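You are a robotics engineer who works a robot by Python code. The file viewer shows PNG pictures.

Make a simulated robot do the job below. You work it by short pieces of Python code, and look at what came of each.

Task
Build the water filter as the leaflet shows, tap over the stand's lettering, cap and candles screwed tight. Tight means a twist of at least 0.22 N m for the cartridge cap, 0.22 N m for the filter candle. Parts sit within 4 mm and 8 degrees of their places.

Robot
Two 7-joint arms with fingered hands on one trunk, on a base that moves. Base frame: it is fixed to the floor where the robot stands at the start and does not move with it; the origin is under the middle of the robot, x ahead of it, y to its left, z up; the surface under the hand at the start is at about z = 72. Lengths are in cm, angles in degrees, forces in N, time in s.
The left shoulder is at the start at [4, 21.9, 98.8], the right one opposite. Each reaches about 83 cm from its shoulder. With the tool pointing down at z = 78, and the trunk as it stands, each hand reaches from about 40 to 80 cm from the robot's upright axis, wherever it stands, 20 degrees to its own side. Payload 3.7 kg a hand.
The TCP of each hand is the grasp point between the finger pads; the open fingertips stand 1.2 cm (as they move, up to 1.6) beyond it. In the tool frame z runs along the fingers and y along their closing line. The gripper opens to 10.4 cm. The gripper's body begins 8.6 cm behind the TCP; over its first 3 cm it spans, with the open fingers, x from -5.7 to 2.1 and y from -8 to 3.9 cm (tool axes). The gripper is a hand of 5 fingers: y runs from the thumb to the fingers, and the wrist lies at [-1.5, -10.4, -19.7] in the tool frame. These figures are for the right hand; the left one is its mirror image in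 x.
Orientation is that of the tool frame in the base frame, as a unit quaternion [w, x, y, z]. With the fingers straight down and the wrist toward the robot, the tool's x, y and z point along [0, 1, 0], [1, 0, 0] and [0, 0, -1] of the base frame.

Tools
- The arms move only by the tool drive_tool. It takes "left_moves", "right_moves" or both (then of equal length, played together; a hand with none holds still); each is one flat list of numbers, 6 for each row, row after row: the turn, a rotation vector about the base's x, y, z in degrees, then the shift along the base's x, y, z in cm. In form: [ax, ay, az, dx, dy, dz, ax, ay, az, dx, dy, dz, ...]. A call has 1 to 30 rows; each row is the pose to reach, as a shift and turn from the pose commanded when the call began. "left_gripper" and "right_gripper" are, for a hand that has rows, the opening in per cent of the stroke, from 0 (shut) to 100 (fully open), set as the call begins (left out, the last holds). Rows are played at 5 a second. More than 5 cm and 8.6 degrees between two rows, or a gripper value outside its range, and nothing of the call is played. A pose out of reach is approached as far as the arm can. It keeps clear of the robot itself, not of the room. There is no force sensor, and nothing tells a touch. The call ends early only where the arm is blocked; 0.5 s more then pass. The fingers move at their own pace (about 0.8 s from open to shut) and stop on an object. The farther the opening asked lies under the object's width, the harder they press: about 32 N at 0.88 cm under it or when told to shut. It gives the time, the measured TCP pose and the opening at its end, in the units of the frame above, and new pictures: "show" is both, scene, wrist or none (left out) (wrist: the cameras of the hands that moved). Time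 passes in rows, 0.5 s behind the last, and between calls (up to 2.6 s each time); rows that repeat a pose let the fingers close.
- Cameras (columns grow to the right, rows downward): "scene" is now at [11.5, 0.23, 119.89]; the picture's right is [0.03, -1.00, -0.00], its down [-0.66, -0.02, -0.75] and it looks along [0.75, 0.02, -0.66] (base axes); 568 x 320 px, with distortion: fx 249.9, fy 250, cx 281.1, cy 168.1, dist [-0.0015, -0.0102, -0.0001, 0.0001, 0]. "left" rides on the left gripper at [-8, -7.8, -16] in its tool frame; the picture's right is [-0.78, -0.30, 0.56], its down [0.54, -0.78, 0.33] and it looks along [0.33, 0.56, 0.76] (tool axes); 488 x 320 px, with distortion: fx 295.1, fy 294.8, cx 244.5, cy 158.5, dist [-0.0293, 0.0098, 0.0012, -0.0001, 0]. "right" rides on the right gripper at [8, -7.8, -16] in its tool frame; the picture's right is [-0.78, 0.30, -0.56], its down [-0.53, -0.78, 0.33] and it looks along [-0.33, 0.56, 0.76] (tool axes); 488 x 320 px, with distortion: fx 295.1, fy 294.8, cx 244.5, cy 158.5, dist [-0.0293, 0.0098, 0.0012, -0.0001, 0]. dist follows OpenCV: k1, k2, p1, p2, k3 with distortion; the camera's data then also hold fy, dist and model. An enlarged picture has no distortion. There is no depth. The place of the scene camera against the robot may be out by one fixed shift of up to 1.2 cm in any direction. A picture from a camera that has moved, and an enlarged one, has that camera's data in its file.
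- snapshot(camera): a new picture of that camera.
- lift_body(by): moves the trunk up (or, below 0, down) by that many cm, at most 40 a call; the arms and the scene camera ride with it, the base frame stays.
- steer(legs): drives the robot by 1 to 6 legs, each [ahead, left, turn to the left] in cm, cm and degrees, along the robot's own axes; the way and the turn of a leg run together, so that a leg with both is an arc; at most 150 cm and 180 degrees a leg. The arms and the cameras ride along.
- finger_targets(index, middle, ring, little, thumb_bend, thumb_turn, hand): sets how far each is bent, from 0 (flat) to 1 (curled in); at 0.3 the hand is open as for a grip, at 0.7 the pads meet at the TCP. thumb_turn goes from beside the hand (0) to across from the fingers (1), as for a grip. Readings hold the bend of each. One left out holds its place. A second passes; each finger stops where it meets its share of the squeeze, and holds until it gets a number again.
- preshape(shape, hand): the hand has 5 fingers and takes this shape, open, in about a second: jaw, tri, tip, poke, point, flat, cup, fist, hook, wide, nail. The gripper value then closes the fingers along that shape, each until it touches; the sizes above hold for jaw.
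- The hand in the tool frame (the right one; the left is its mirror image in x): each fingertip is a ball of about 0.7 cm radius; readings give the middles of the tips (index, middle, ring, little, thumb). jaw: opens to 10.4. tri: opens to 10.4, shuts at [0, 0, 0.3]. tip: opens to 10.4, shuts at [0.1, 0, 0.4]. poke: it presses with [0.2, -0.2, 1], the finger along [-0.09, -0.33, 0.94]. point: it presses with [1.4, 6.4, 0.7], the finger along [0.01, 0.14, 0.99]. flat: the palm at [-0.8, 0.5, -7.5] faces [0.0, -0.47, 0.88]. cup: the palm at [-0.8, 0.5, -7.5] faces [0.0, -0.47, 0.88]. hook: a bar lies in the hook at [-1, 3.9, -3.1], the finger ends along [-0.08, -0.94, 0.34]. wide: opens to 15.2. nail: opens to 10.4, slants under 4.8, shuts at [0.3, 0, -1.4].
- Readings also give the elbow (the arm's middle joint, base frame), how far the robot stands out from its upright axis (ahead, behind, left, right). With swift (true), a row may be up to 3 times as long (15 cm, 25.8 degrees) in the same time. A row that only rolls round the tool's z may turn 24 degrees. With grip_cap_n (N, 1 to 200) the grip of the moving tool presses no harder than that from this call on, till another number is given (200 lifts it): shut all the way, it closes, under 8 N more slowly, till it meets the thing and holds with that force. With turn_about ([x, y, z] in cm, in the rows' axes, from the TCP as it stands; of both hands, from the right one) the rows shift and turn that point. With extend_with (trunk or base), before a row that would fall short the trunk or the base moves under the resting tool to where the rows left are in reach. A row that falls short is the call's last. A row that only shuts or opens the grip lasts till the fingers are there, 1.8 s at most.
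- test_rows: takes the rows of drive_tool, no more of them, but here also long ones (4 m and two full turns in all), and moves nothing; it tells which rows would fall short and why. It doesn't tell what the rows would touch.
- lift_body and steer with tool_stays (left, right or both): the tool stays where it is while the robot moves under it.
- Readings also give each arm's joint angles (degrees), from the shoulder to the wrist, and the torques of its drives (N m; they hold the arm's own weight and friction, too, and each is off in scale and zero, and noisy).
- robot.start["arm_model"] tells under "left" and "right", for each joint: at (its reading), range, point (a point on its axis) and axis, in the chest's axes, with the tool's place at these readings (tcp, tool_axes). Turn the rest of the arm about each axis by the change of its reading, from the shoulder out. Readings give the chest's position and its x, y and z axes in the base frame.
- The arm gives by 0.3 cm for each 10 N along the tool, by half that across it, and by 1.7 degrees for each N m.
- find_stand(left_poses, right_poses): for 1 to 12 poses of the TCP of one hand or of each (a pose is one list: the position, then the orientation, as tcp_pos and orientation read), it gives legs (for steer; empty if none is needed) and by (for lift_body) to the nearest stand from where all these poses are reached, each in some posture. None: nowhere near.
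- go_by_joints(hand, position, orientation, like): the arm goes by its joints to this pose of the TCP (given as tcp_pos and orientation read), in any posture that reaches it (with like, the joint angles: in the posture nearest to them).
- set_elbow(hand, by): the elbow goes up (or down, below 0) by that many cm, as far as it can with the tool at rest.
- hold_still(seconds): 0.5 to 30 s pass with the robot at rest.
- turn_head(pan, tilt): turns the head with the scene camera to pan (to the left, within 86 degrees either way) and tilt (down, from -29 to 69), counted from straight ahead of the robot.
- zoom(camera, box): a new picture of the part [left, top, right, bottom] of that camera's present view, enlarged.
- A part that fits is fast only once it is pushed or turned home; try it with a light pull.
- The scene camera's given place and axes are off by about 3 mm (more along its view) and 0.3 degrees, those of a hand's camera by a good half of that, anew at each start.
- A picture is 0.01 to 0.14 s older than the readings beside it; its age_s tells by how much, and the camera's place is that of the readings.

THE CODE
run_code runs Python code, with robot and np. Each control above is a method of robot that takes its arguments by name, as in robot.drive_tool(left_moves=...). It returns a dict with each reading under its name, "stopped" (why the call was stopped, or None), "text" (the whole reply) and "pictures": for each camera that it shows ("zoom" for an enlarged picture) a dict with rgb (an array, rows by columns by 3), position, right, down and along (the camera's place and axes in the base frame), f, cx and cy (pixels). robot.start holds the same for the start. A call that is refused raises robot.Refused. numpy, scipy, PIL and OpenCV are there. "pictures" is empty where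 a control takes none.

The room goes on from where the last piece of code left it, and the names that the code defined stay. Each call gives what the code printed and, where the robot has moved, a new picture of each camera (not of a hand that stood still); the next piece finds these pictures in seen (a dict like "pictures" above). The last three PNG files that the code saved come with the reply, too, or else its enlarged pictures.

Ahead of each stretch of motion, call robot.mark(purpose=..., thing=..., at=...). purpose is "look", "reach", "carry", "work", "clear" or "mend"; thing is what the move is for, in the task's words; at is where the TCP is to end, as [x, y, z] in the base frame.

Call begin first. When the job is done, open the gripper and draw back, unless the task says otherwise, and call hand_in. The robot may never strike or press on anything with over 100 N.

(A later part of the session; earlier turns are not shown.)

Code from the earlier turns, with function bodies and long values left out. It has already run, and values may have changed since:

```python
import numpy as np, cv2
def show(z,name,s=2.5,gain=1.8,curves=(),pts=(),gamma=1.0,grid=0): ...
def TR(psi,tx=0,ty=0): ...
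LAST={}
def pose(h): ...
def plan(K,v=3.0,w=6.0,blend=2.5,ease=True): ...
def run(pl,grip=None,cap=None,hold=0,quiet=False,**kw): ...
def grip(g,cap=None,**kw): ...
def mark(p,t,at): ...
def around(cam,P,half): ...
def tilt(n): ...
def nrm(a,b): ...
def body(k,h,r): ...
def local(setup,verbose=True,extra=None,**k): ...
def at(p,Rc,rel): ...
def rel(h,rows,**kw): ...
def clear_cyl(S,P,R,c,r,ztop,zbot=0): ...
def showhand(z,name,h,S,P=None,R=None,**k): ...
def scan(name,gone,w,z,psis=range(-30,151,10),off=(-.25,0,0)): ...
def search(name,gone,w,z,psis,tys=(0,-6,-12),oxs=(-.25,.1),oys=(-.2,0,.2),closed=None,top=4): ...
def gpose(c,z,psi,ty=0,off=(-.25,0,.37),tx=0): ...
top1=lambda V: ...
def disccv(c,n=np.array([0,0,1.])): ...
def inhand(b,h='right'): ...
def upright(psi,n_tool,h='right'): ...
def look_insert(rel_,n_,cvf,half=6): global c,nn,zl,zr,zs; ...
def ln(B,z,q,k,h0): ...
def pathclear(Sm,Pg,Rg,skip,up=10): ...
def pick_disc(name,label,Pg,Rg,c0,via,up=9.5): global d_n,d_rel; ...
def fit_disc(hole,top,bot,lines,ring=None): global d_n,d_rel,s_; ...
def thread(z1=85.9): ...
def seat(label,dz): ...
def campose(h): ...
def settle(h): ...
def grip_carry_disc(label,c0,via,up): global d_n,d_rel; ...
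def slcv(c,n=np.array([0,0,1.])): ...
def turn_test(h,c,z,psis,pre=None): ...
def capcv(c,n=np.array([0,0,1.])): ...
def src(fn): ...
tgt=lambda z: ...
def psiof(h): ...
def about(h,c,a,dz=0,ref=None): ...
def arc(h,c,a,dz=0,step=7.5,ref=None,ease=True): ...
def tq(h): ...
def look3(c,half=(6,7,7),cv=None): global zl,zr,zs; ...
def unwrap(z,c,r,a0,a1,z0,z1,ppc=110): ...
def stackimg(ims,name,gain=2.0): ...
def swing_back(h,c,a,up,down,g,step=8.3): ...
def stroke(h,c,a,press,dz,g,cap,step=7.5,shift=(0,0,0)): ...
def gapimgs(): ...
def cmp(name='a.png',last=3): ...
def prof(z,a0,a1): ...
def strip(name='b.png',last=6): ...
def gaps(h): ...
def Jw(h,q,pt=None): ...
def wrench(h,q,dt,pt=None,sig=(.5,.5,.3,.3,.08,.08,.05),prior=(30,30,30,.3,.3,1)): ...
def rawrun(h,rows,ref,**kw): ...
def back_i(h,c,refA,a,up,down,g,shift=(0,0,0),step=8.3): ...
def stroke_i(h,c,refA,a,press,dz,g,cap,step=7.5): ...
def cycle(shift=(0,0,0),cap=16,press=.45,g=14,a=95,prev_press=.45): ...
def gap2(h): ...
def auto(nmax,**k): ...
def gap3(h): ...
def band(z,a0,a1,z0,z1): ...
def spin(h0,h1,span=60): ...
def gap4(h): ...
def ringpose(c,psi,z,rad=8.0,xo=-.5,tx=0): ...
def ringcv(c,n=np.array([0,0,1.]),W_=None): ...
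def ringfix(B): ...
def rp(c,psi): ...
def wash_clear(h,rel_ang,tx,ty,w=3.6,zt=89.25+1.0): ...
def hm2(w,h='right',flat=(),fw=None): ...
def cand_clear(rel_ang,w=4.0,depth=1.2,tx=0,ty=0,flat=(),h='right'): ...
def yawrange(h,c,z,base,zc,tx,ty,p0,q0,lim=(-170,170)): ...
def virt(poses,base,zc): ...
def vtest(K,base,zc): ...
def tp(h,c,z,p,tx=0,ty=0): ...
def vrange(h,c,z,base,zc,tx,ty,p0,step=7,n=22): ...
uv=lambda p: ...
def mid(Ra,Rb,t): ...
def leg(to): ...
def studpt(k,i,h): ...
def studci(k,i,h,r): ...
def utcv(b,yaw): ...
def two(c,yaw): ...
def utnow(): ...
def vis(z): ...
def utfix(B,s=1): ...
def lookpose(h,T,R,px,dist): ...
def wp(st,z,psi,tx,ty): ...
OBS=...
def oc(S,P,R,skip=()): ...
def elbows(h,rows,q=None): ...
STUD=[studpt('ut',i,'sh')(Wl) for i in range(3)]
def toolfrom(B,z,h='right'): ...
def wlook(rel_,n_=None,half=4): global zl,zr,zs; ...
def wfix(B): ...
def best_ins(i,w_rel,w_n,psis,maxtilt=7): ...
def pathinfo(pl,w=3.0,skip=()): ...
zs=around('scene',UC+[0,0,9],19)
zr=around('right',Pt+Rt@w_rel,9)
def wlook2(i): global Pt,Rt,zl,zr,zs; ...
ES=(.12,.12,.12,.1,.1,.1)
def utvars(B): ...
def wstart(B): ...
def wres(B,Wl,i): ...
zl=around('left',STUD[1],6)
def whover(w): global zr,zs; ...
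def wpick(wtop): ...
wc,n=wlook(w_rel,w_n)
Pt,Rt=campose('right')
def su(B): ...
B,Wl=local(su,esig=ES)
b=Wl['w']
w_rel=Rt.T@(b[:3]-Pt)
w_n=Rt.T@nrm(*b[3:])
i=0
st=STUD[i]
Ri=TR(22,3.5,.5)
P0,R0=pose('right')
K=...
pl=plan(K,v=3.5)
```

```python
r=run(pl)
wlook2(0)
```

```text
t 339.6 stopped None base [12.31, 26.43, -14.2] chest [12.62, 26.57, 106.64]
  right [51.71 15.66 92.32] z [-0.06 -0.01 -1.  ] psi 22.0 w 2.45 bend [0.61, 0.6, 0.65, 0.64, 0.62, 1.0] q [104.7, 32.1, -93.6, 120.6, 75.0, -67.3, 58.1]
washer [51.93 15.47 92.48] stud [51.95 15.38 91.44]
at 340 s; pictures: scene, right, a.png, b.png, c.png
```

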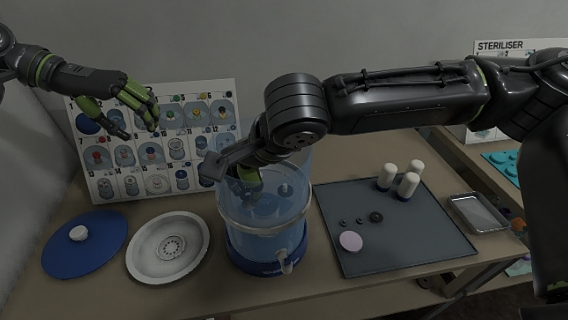

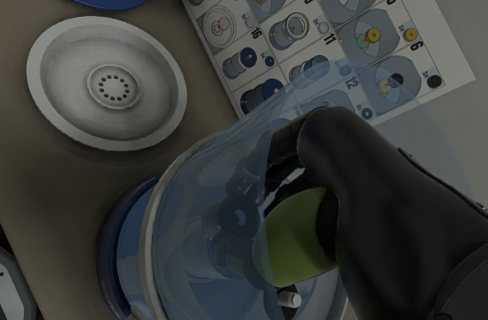

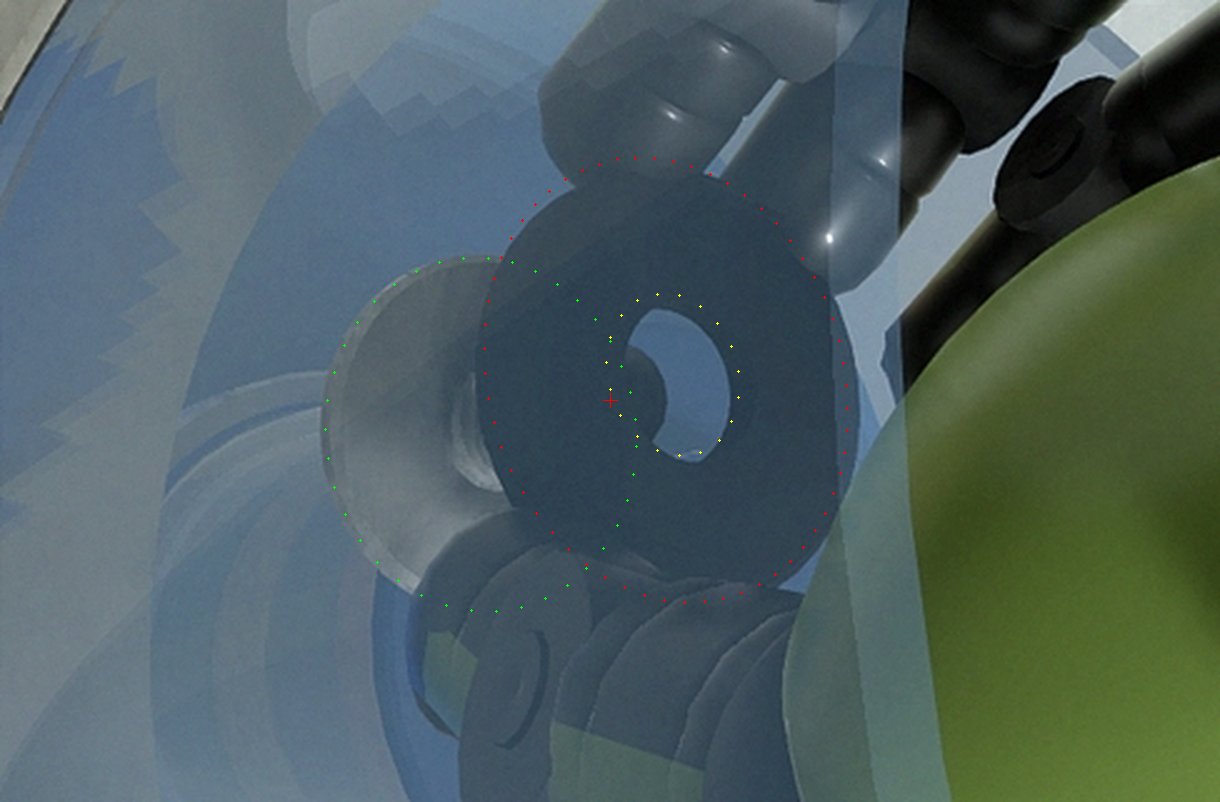

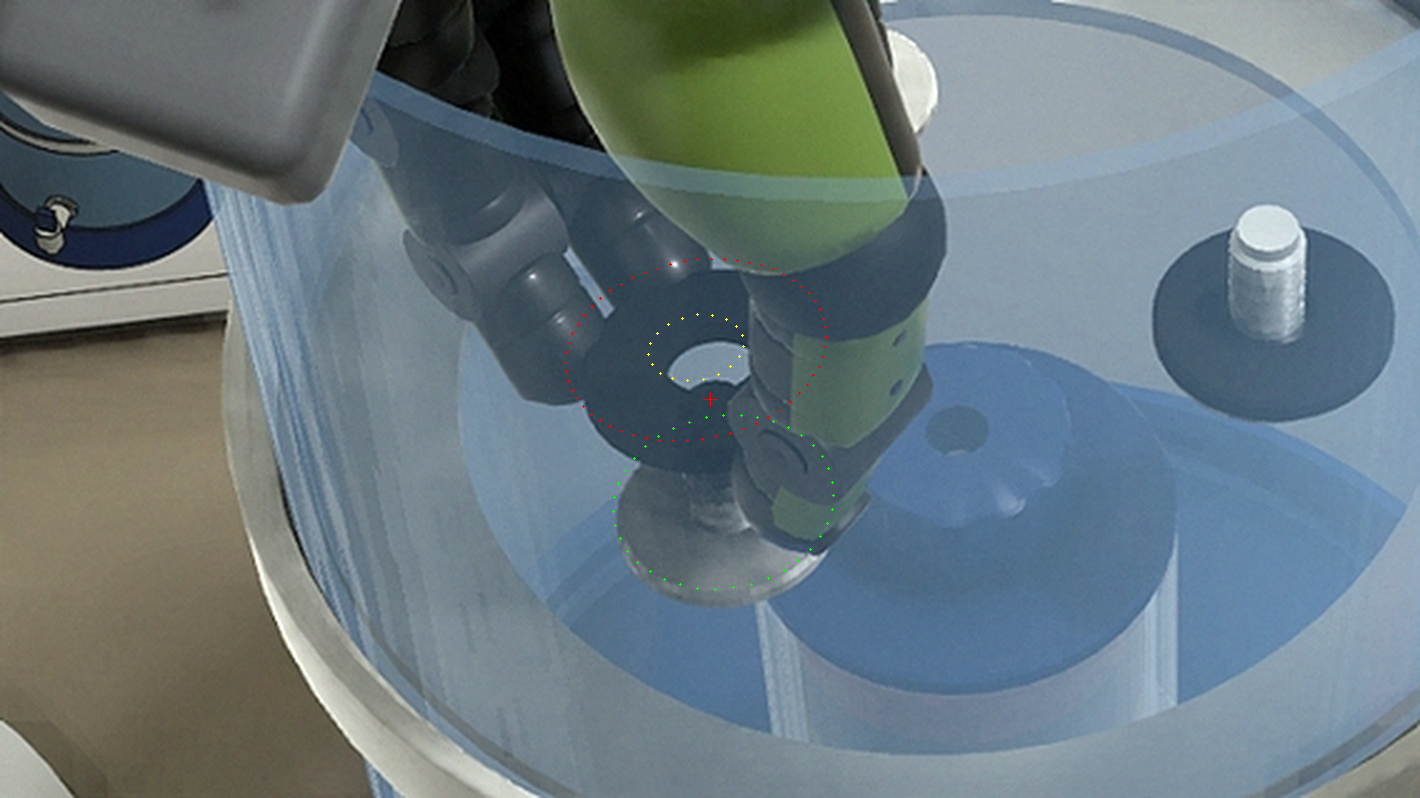

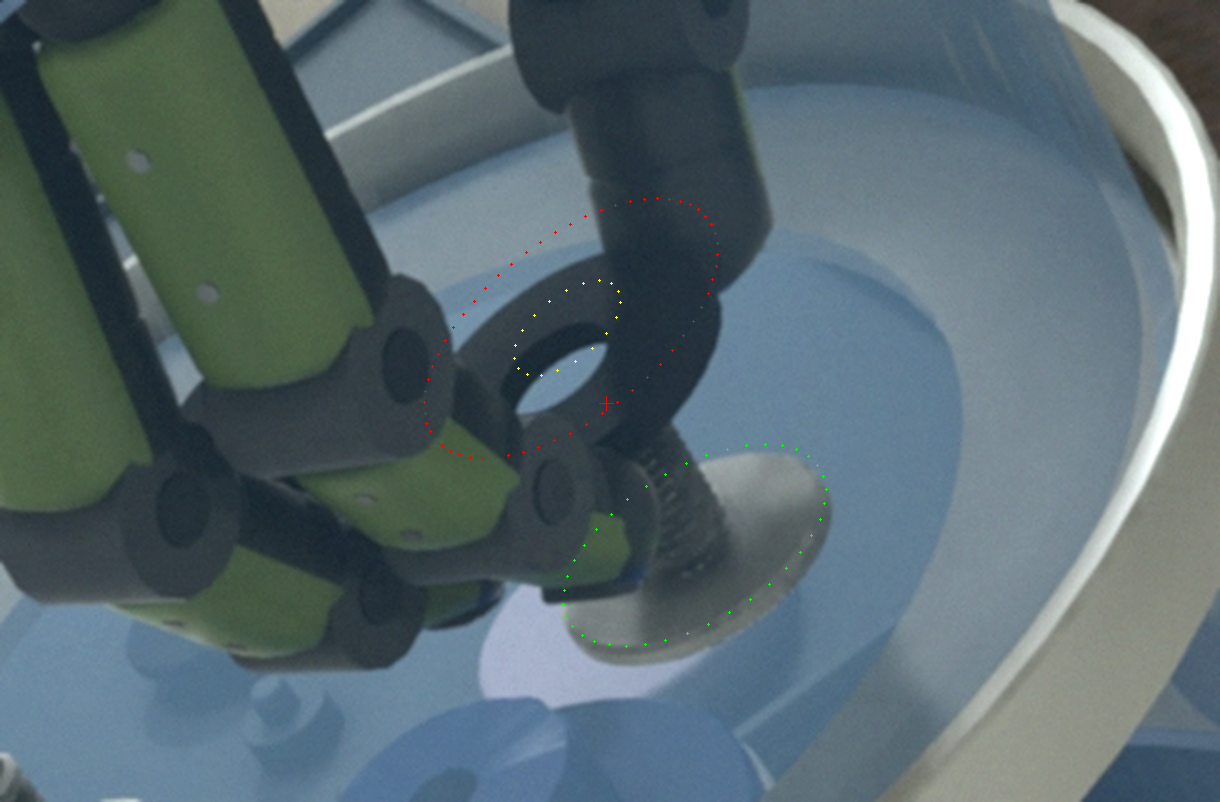

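```python
def su(B):
    wstart(B)
    B.ci(zr,[(860,405),(852,340),(838,298),(740,190),(705,175),(845,495),(800,563)],body('w',0,'wr'),name='r top')
    B.ci(zr,[(476,370),(482,310),(505,250),(545,203),(487,440),(510,500)],body('w','wt','wr'),name='r low')
    B.ci(zr,[(626,350),(637,322),(655,309),(660,448),(690,461)],body('w',0,'hr'),name='rh')
    B.ci(zr,[(730,395),(718,350),(690,318),(722,440)],body('w','wt','hr'),name='rh low')
    B.ci(zr,[(321,425),(335,350),(380,288),(460,254),(333,510),(372,567),(412,595)],studci('ut',0,'fl','fr'),name='r fl')
    B.ci(zr,[(666,400),(656,366),(632,346),(657,436)],studci('ut',0,'sh','tr'),name='r tip',sig=1.5)
    B.ci(zl,[(500,390),(520,358),(560,330),(600,323)],body('w',0,'hr'),name='lh')
    B.ci(zl,[(460,350),(500,310),(550,275),(598,255)],body('w',0,'wr'),name='l top')
    B.ci(zl,[(518,403),(550,370),(590,346)],body('w','wt','hr'),name='lh low')
    B.ci(zl,[(719,335),(705,378),(675,418)],body('w','wt','wr'),name='l low')
    B.ci(zl,[(590,657),(640,665),(710,648),(780,600),(822,545)],studci('ut',0,'fl','fr'),name='l fl')
    B.ci(zl,[(710,462),(770,451),(810,462),(565,610)],studci('ut',0,'fh','fr'),name='l fh')
    B.pt(zs,(1268,227),studpt('ut',1,'sh'))
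    B.ci(zs,[(612,310),(650,281),(700,269),(585,355)],body('w',0,'wr'),name='s top')
    B.ci(zs,[(586,410),(610,447),(650,467)],body('w','wt','wr'),name='s low')
    B.ci(zs,[(668,372),(685,350),(715,341),(740,343)],body('w','wt','hr'),name='sh low')
    B.ci(zs,[(618,540),(640,578),(680,600),(720,605),(780,592),(818,562)],studci('ut',0,'fl','fr'),name='s fl')
    B.ci(zs,[(700,386),(718,381)],studci('ut',0,'sh','tr'),name='s tip',sig=1.5)
B,Wl=local(su,esig=ES)
d=wres(B,Wl,0)
```

```text
cost 37.3 n 113
  w [52.07 15.33 92.24  4.17  0.3 ] +- [0.07 0.07 0.08 0.45 0.4 ]
  wr [1.57] +- [0.01]
  hr [0.58] +- [0.01]
  wt [-0.31] +- [0.01]
  ut [54.03 11.67 88.98] +- [0.07 0.08 0.08]
  utyaw [119.62] +- [0.24]
  sr [4.31] +- [0.01]
  sh [2.56] +- [0.01]
  fh [0.55] +- [0.01]
  fr [1.4] +- [0.01]
  fl [0.39] +- [0.02]
  tr [0.42] +- [0.02]
  worst [('scene', 's low', 1.1), ('right', 'rh', 1.1), ('left', 'lh', 0.9), ('left', 'lh low', 0.8), ('right', 'r low', 0.8)]
stud - washer [-0.16  0.1  -0.51]
at 340 s; pictures: none, as the robot has not moved
```

```python
dx,dy=d[0],d[1]
r=rel('right',[[dx*.8,dy*.8,-.1],[dx,dy,-.25],[dx,dy,-.5],[dx,dy,-.8],[dx,dy,-1.1],[dx,dy,-1.35],[dx,dy,-1.45]])
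wlook2(0)
```

```text
t 341.3 stopped None base [12.31, 26.43, -14.2] chest [12.62, 26.56, 106.64]
  right [51.75 15.68 90.71] z [-0.06 -0.01 -1.  ] psi 22.0 w 2.45 bend [0.61, 0.6, 0.65, 0.64, 0.62, 1.0] q [102.9, 31.9, -94.6, 121.2, 72.3, -66.7, 59.5]
  tq [13.5, -0.19, 7.01, -0.97, -0.34, 0.38, -0.01] tips [[0.62, 1.88, 0.39], [-1.17, 2.13, 0.33], [-2.62, 1.55, 0.09], [-4.19, 1.71, -1.17], [-0.02, -1.93, 0.28]]
washer [51.69 15.55 90.97] stud [51.95 15.38 91.44]
at 341 s; pictures: scene, right, a.png, b.png, c.png
```

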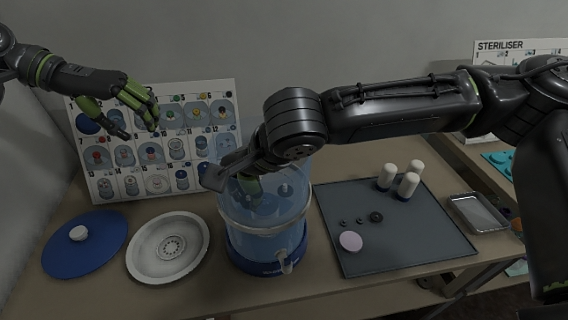

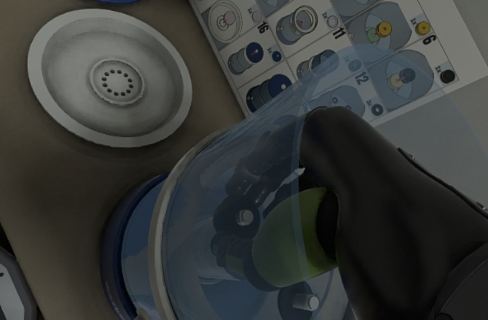

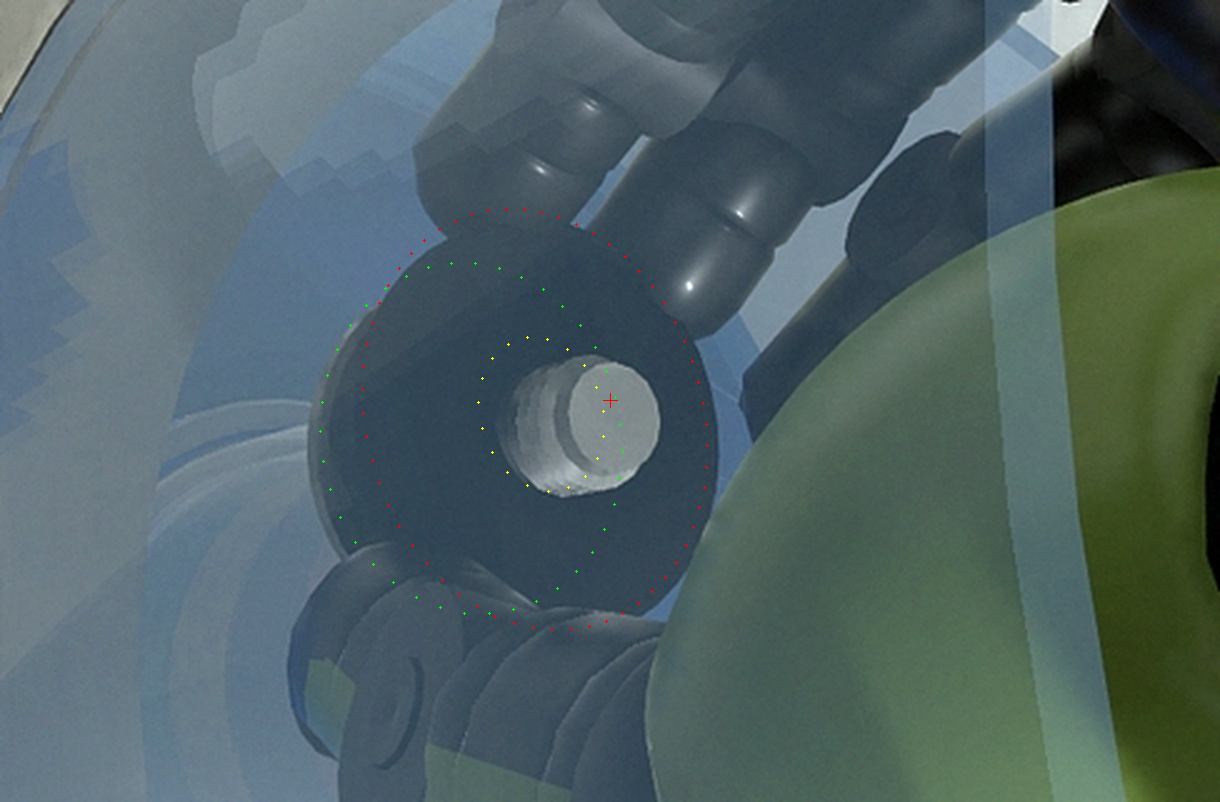

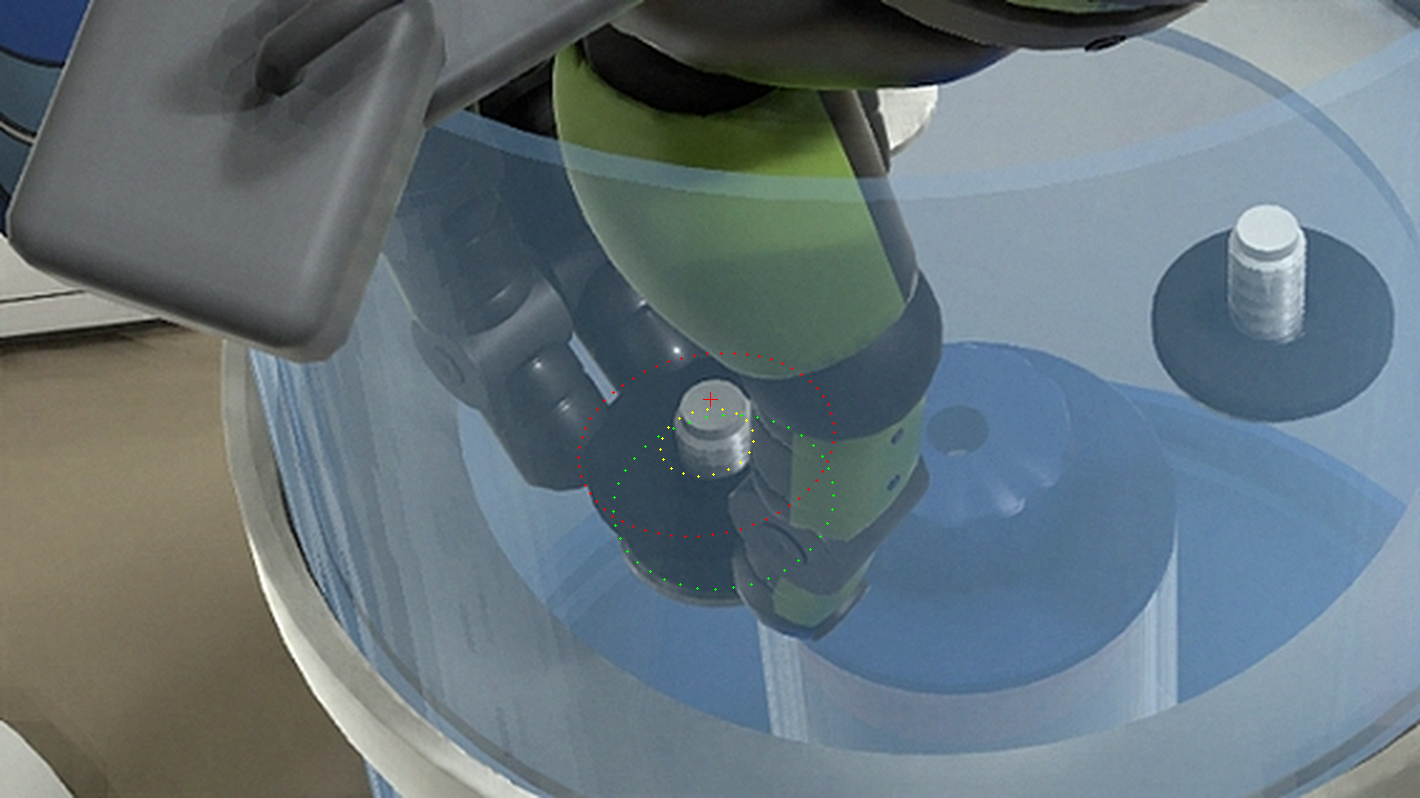

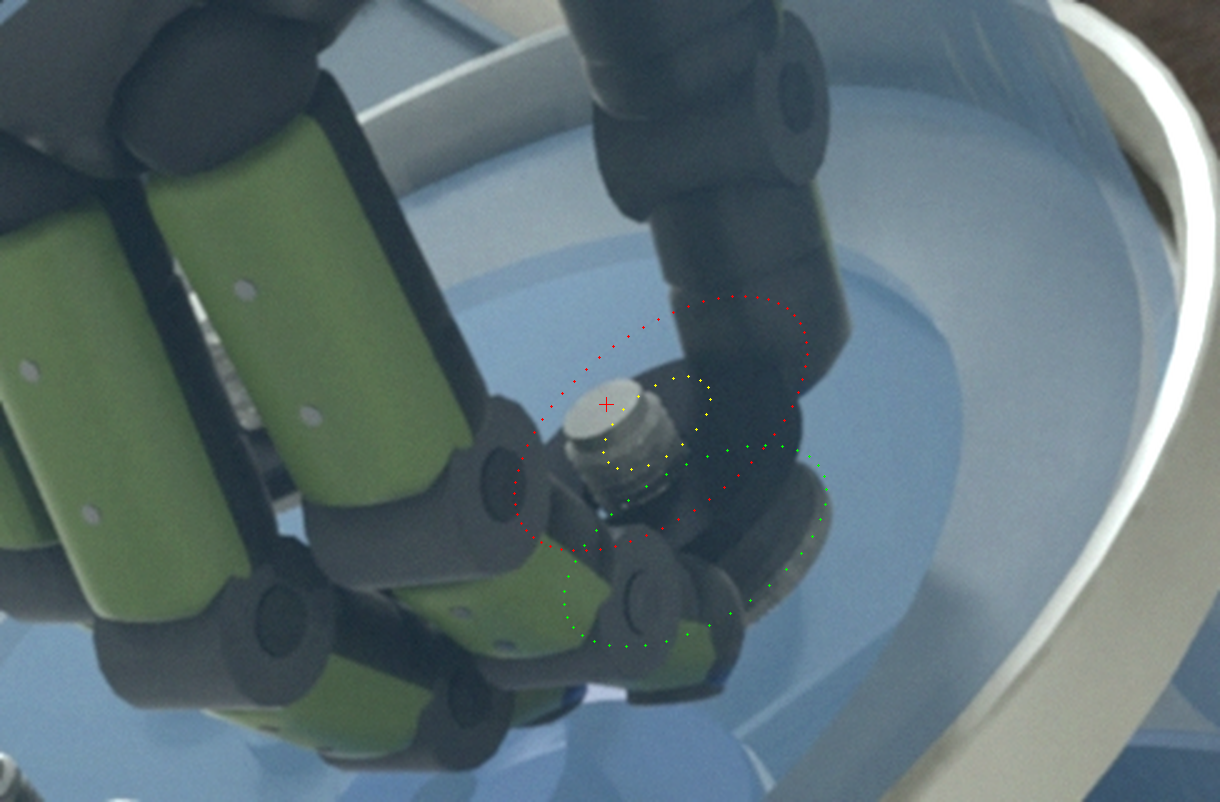

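```python
mark('clear','washer',[51.8,15.6,105])
r=grip({'right':35})
w3=np.array([46.98,-16.17,73.53])
P0,R0=pose('right');Rw=TR(-30,0,0)
K={'right':[(P0+[0,0,7],R0),(P0+[0,0,14.5],R0),(np.array([50,-2,105.5]),mid(R0,Rw,.35)),(np.array([47.5,-14,99.]),mid(R0,Rw,.7)),tp('right',w3,86,-30),tp('right',w3,76.6,-30)]}
pl=plan(K,v=3.8)
pathinfo(pl,3.7)
print([np.round(p,1).tolist() for p,q in pl['right']])
zs=around('scene',STUD[0],7);show(zs,'b.png')
```

```text
t 342.4 stopped None base [12.31, 26.43, -14.2] chest [12.62, 26.57, 106.64]
  right [51.74 15.68 90.75] z [-0.06 -0.01 -1.  ] psi 22.0 w 3.57 bend [0.56, 0.56, 0.56, 0.56, 0.58, 1.0] q [103.0, 31.9, -94.6, 121.2, 72.3, -66.7, 59.4]
rows 21 wall [1.2, 1.2, 1.2, 1.7, 3.2, 4.4, 3.8, 3.4, 3.2, 4.5, 7.2, 9.0, 9.0, 9.0, 9.0, 9.0, 8.5, 8.0, 8.0, 8.0, 8.0] others 2.3 left hand 13.4 elbow v min -24 z min 106 every row is in reach
ri
[[51.7, 15.7, 91.5], [51.7, 15.7, 93.7], [51.7, 15.7, 97.1], [51.7, 15.7, 100.8], [51.7, 14.8, 103.6], [51.4, 12.5, 105.1], [51.1, 9.0, 105.3], [50.7, 5.3, 105.4], [50.4, 1.7, 105.4], [49.9, -1.9, 104.9], [49.3, -5.2, 103.7], [48.7, -8.4, 102.0], [48.0, -11.5, 100.1], [47.6, -13.6, 97.6], [47.4, -14.7, 94.4], [47.2, -15.3, 90.7], [47.2, -15.7, 87.0], [47.1, -15.9, 83.3], [47.1, -16.0, 79.9], [47.1, -16.0, 77.7], [47.1, -16.0, 77.0]]
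at 342 s; pictures: scene, right, b.png
```

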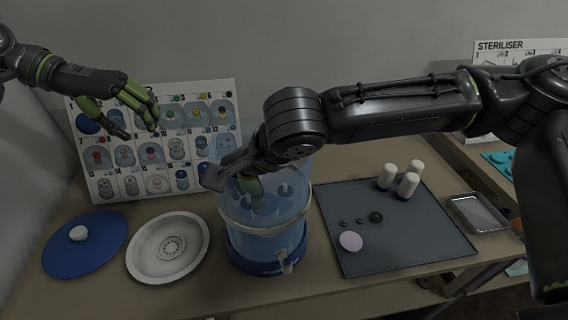

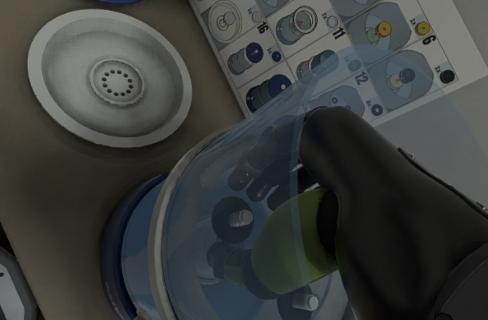

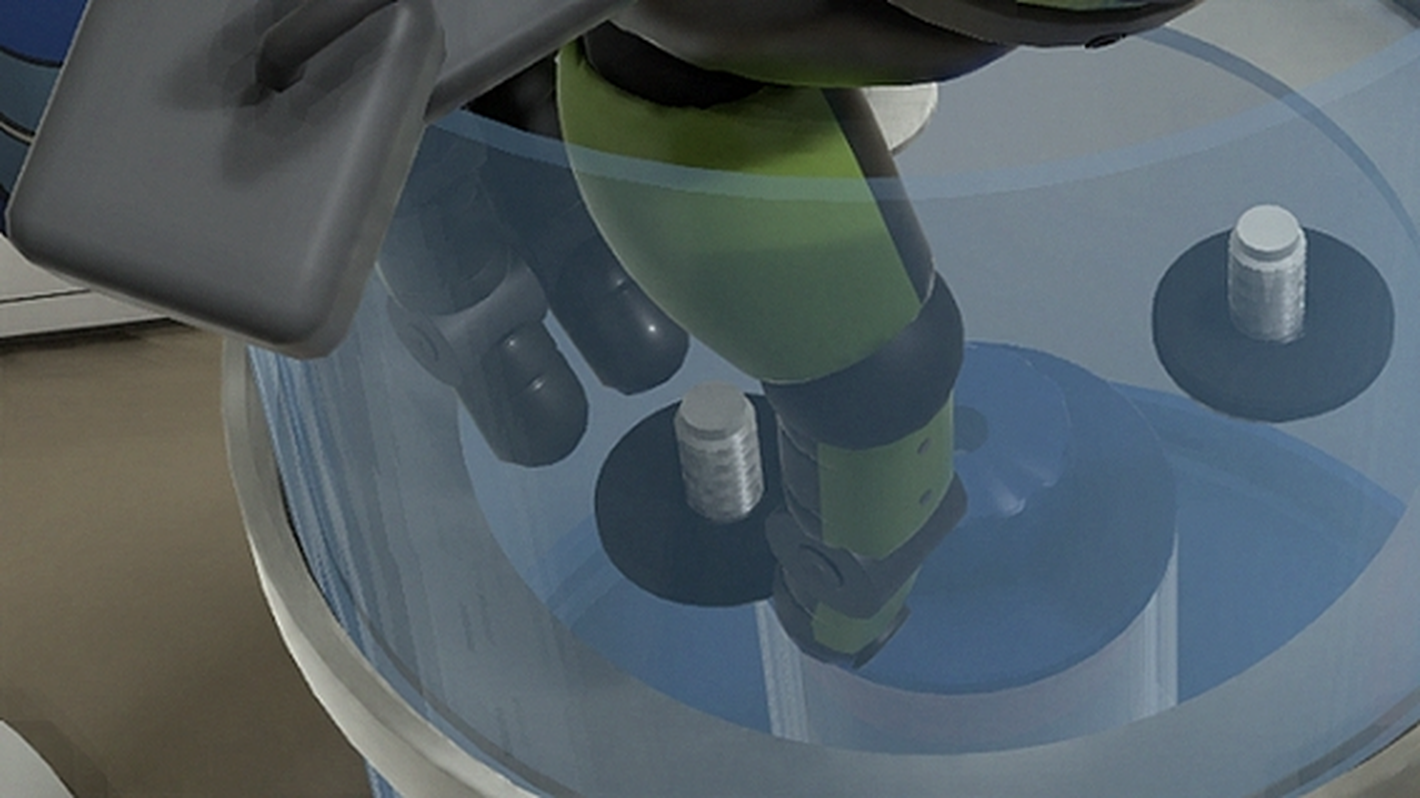

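```python
mark('reach','washer',[47.1,-16.0,73.8])
r=run(pl)
whover(w3)
```

```text
t 347.7 stopped None base [12.31, 26.43, -14.2] chest [12.56, 26.45, 106.45]
  right [ 46.98 -15.92  77.24] z [-0. -0. -1.] psi -30.0 w 3.64 bend [0.56, 0.56, 0.56, 0.56, 0.56, 1.0] q [87.0, 74.4, -107.3, 124.0, 39.2, -63.8, 82.0]
at 348 s; pictures: scene, right, a.png, b.png
```

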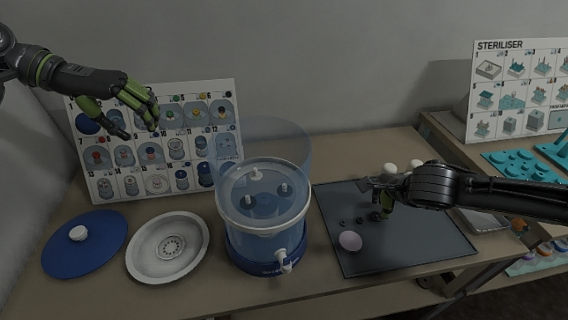

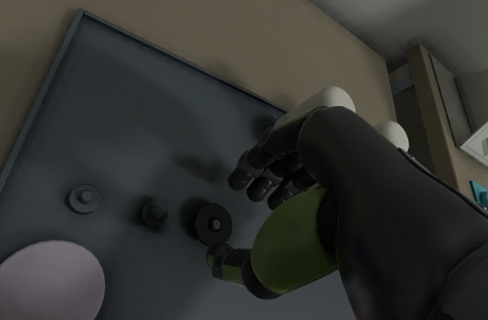

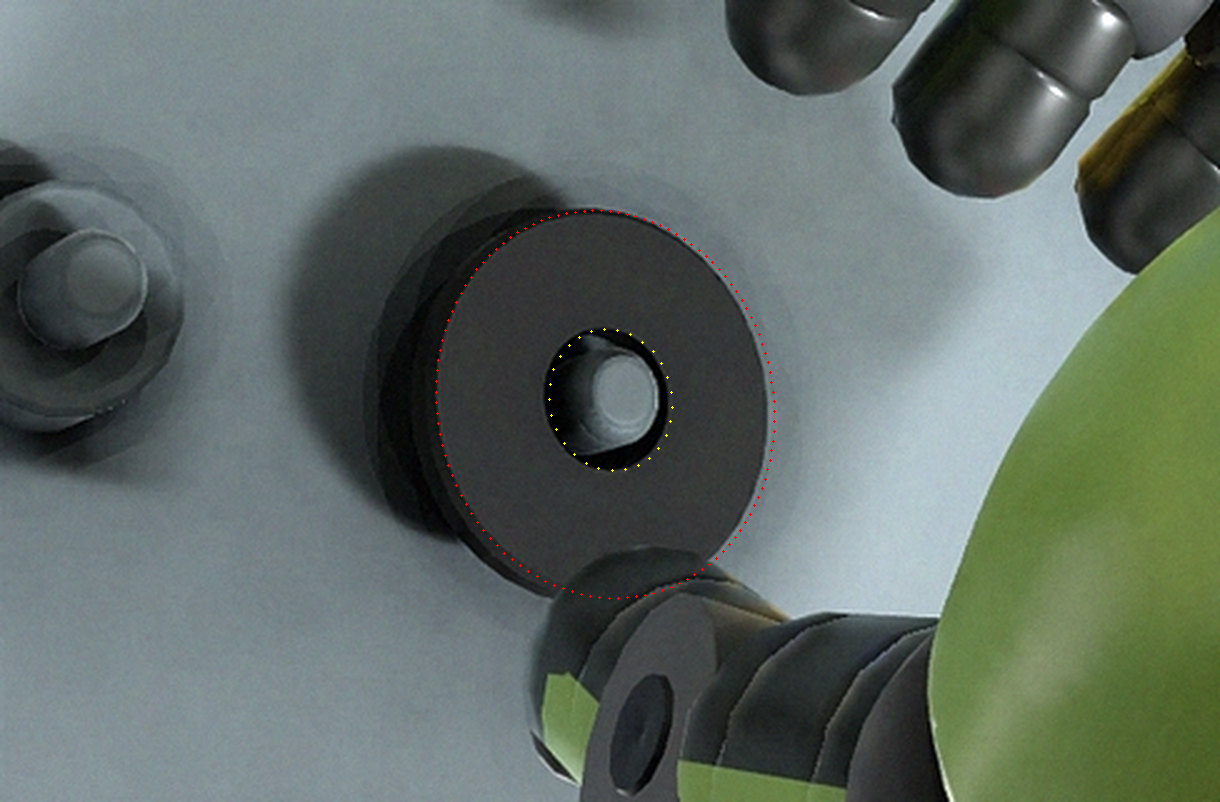

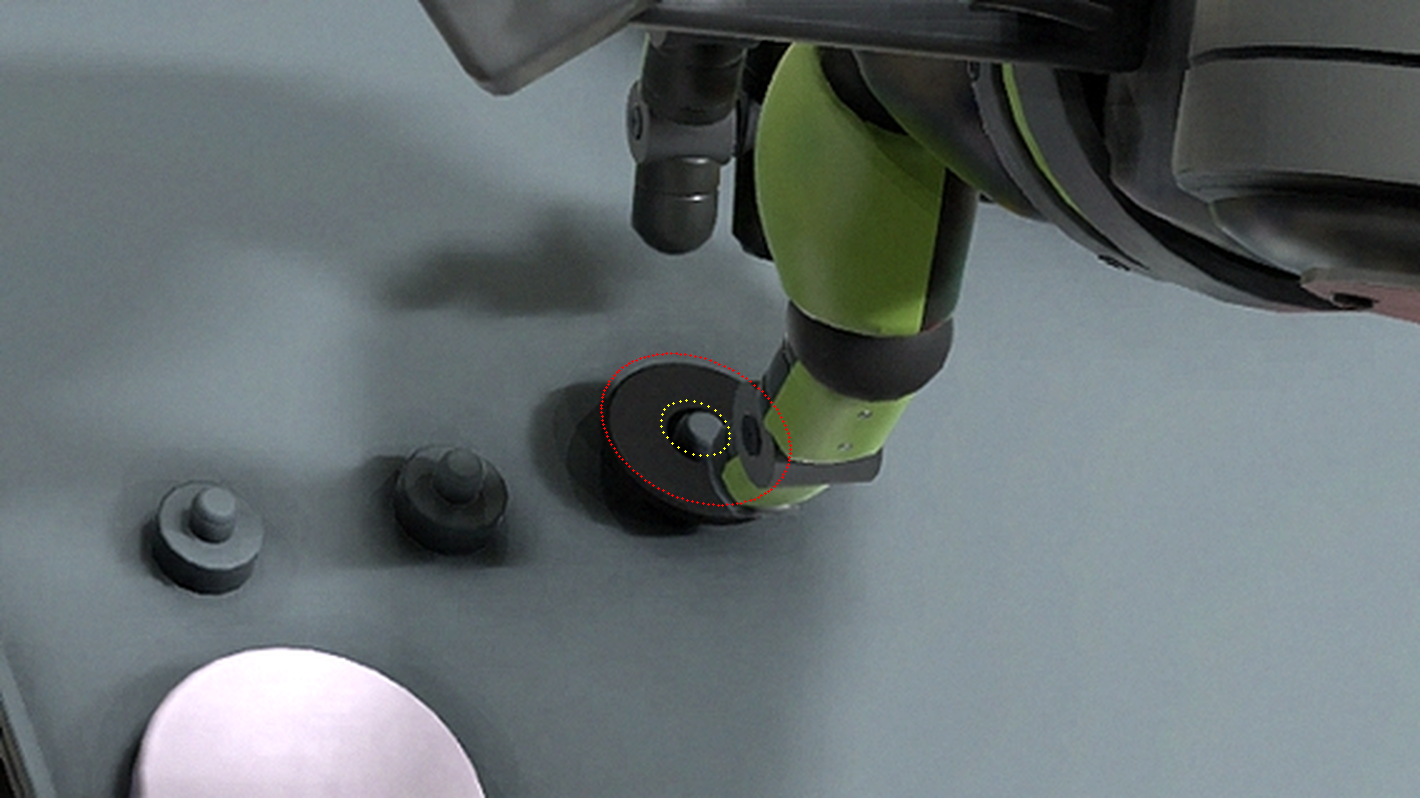

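```python
wpick(w3+[0,0,.1])
```

```text
[-0.02 -0.11 -3.19]
t 349.0 stopped None base [12.31, 26.43, -14.2] chest [12.57, 26.45, 106.48]
  right [ 46.94 -15.94  73.82] z [-0. -0. -1.] psi -30.0 w 4.18 bend [0.54, 0.54, 0.54, 0.54, 0.55, 1.0] q [84.8, 72.3, -111.5, 121.3, 33.8, -60.2, 86.5]
  tq [8.58, 0.25, 6.2, 1.09, -0.58, 0.16, -0.01] tips [[0.58, 2.83, 0.38], [-1.04, 2.97, 0.41], [-2.68, 2.94, -0.01], [-4.33, 3.11, -1.11], [0.07, -2.98, 0.33]]
at 349 s; pictures: scene, right, c.png
```

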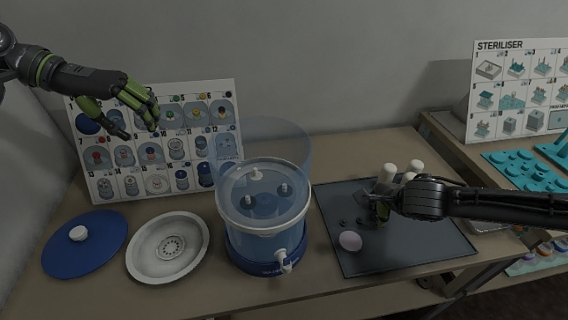

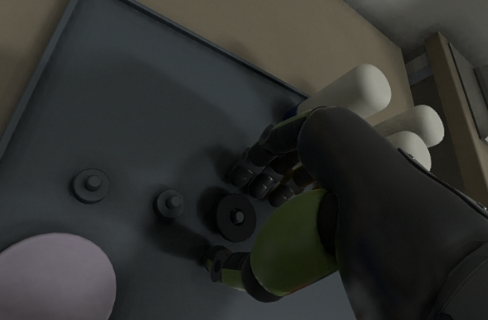

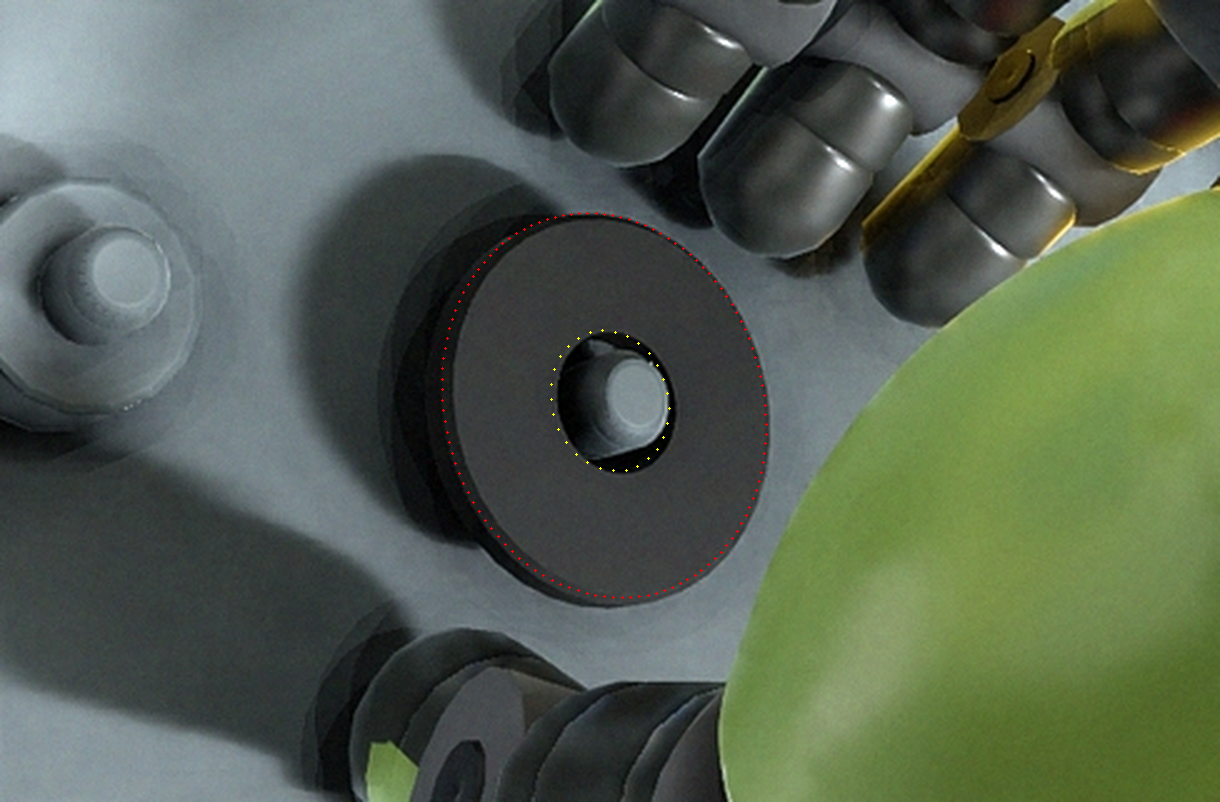

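```python
r=grip({'right':18},cap=5)
mark('carry','washer',[STUD[2][0],STUD[2][1],90.7])
r=rel('right',[[0,0,.4],[0,0,1.2],[0,0,2.2],[0,0,2.6]])
wc,n=wlook(w_rel,w_n)
print(wc,n)
```

```text
t 350.3 stopped None base [12.31, 26.43, -14.2] chest [12.57, 26.45, 106.48]
  right [ 46.92 -15.93  73.83] z [-0. -0. -1.] psi -30.0 w 2.5 bend [0.61, 0.6, 0.65, 0.65, 0.61, 1.0] q [84.8, 72.3, -111.5, 121.4, 33.8, -60.3, 86.5]
t 351.5 stopped None base [12.31, 26.43, -14.2] chest [12.56, 26.45, 106.48]
  right [ 46.9  -15.96  76.4 ] z [-0. -0. -1.] psi -30.0 w 2.36 bend [0.61, 0.6, 0.65, 0.65, 0.61, 1.0] q [87.6, 74.2, -109.3, 123.7, 38.2, -62.9, 83.0]
  tq [9.03, 0.23, 6.42, 1.03, -0.5, 0.12, -0.06] tips [[0.62, 1.94, 0.41], [-1.08, 2.0, 0.4], [-2.75, 1.31, 0.02], [-4.32, 1.58, -1.2], [0.02, -2.01, 0.3]]
[ 46.78 -16.29  76.56] [ 0.02 -0.04  1.  ]
at 352 s; pictures: scene, right, a.png, b.png
```

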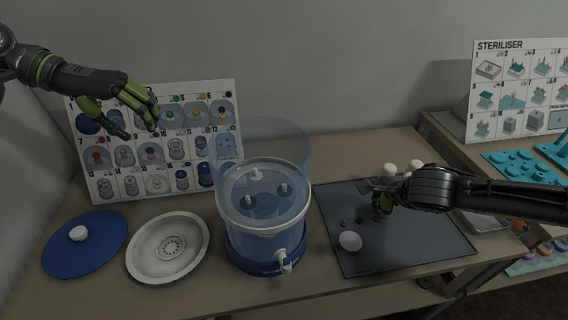

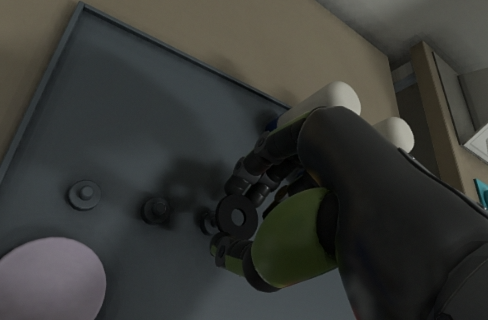

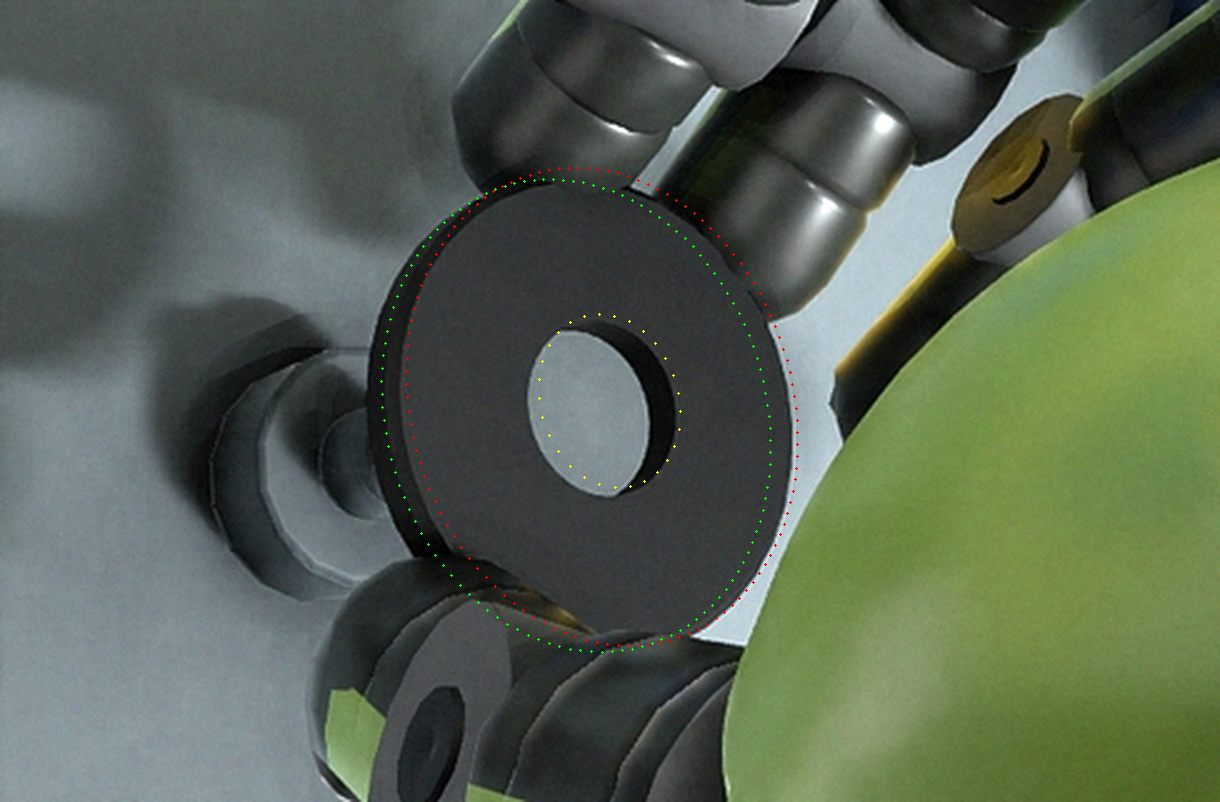

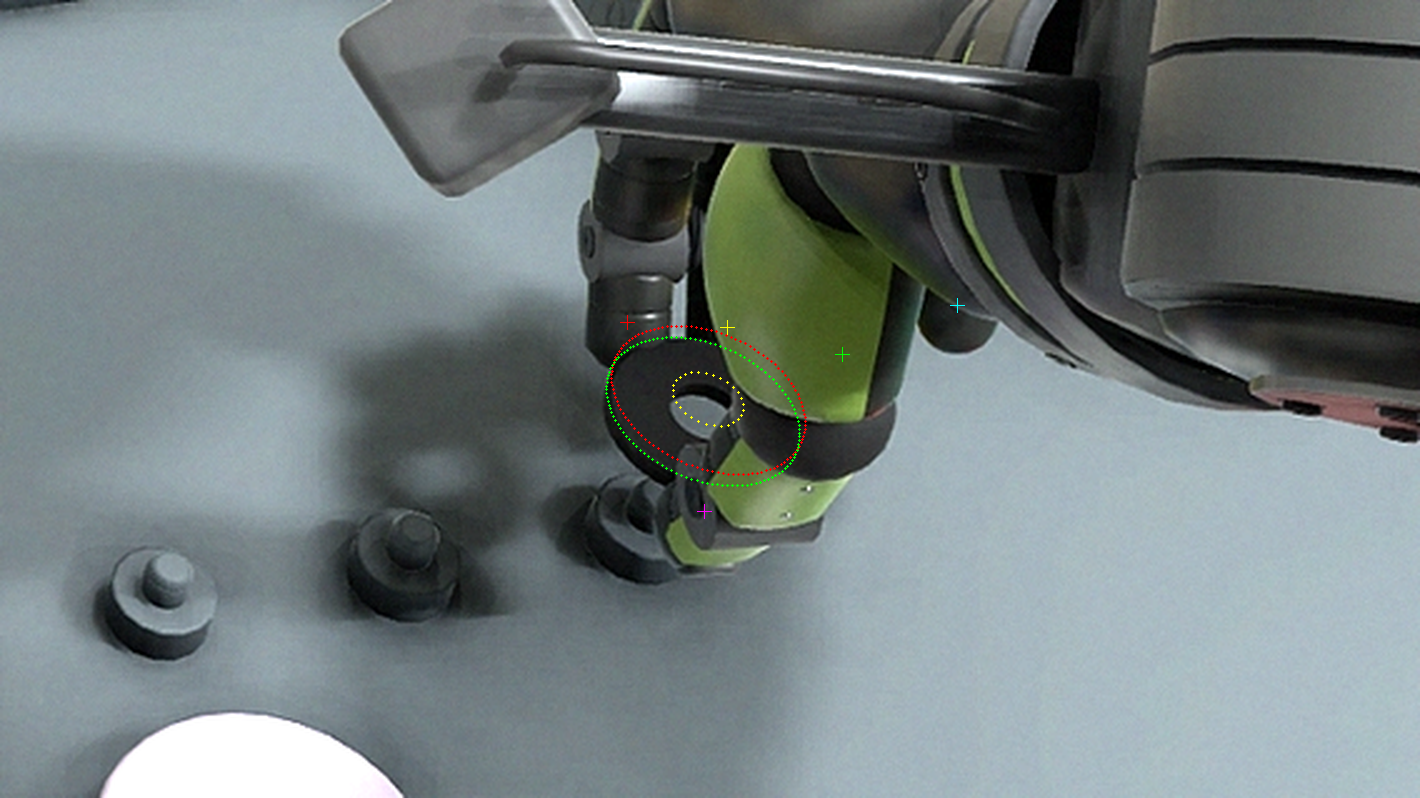

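```python
Pt,Rt=campose('right')
def su(B):
    B.var('w',[*(Pt+Rt@w_rel),*tilt(Rt@w_n)],[.4,.4,.25,3,3]);wfix(B)
    B.ci(zr,[(793,440),(786,375),(765,310),(700,230),(640,193),(775,545),(730,610),(401,390),(412,300),(450,235),(410,460),(440,535)],body('w',0,'wr'),name='r top')
    B.ci(zr,[(367,390),(378,320),(410,255),(460,205),(380,480),(405,540)],body('w','wt','wr'),name='r low')
    B.ci(zr,[(527,400),(536,357),(560,331),(545,460),(580,490),(612,497),(655,475),(676,425),(660,362),(620,326)],body('w',0,'hr'),name='rh')
    B.ci(zr,[(650,425),(640,380),(610,344),(637,478)],body('w','wt','hr'),name='rh low')
    B.ci(zs,[(700,340),(670,337),(640,342),(616,362)],body('w',0,'wr'),name='s top')
    B.ci(zs,[(603,405),(615,443),(645,474)],body('w','wt','wr'),name='s low')
    B.ci(zs,[(672,405),(688,430),(705,436),(695,383)],body('w',0,'hr'),name='sh')
B,Wl=local(su,esig=ES)
b=Wl['w'];w_rel=Rt.T@(b[:3]-Pt);w_n=Rt.T@nrm(*b[3:]);print(w_rel,w_n)
print(best_ins(2,w_rel,w_n,range(-110,-75,5)))
OBS.pop('w3',None)
```

```text
cost 25.6 n 63
  w [ 46.7  -16.18  76.57   0.73  -1.56] +- [0.1  0.12 0.13 0.53 0.55]
  wr [1.57] +- [0.01]
  hr [0.59] +- [0.01]
  wt [-0.33] +- [0.01]
  worst [('right', 'r top', 1.2), ('right', 'rh low', 0.9), ('right', 'r low', 0.9), ('scene', 'sh', 0.7), ('scene', 's low', 0.6)]
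[-0.23 -0.08 -0.08] [-0.02  0.02 -1.  ]
[(1.15, 0.94, -100, 4, 0, np.float64(5.5)), (1.11, 0.8, -100, 4, 2, np.float64(6.2)), (1.09, 0.99, -95, 4, 2, np.float64(6.2)), (1.09, 0.74, -105, 4, 2, np.float64(6.2)), (1.05, 0.87, -105, 4, 0, np.float64(5.5)), (0.99, 1.14, -95, 4, 0, np.float64(5.5))]
at 352 s; pictures: none, as the robot has not moved
```

```python
i=2;st=STUD[i];Ri=TR(-98,4,.5);print(np.degrees(np.arccos((Ri@w_n)[2])))
P0,R0=pose('right')
K={'right':[(P0+[0,0,9],R0),(np.array([49.5,-12,100.]),mid(R0,Ri,.35)),(np.array([54,-2,105.5]),mid(R0,Ri,.72)),at(st+[0,0,14.3],Ri,w_rel),at(st+[0,0,8],Ri,w_rel),at(st+[0,0,1.1],Ri,w_rel)]}
pl=plan(K,v=3.5)
pathinfo(pl,2.7)
print([np.round(p,1).tolist() for p,q in pl['right']])
print(np.round(elbows('right',pl['right'])[::3],0))
print(pose('left')[0])
```

```text
5.602438113194113
rows 22 wall [8.0, 8.0, 8.0, 7.5, 7.5, 8.6, 9.0, 9.0, 9.0, 8.6, 6.5, 4.7, 3.5, 3.7, 3.3, 3.7, 3.2, 2.2, 1.5, 1.4, 1.4, 1.4] others 3.7 left hand 7.5 elbow v min -24 z min 106 every row is in reach
ri
[[46.9, -16.0, 77.1], [46.9, -16.0, 79.1], [46.9, -15.9, 82.3], [47.1, -15.6, 85.6], [47.5, -15.0, 88.9], [48.1, -14.1, 92.2], [48.7, -13.2, 95.4], [49.3, -12.1, 98.4], [50.2, -10.5, 100.6], [51.2, -8.3, 102.0], [52.2, -6.0, 103.3], [53.3, -3.6, 104.5], [54.3, -0.8, 105.3], [55.4, 2.2, 105.6], [56.5, 5.4, 105.6], [57.6, 8.5, 105.5], [58.3, 10.6, 104.3], [58.6, 11.4, 101.7], [58.6, 11.5, 98.3], [58.6, 11.5, 95.2], [58.6, 11.5, 93.2], [58.6, 11.5, 92.5]]
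[[ 14. -27. 106.]
 [ 13. -27. 108.]
 [ 18. -26. 112.]
 [ 26. -22. 116.]
 [ 31. -13. 124.]
 [ 35.  -2. 126.]
 [ 38.  -0. 123.]
 [ 39.  -0. 120.]]
[68.76 30.5  99.62]
at 352 s; pictures: scene
```

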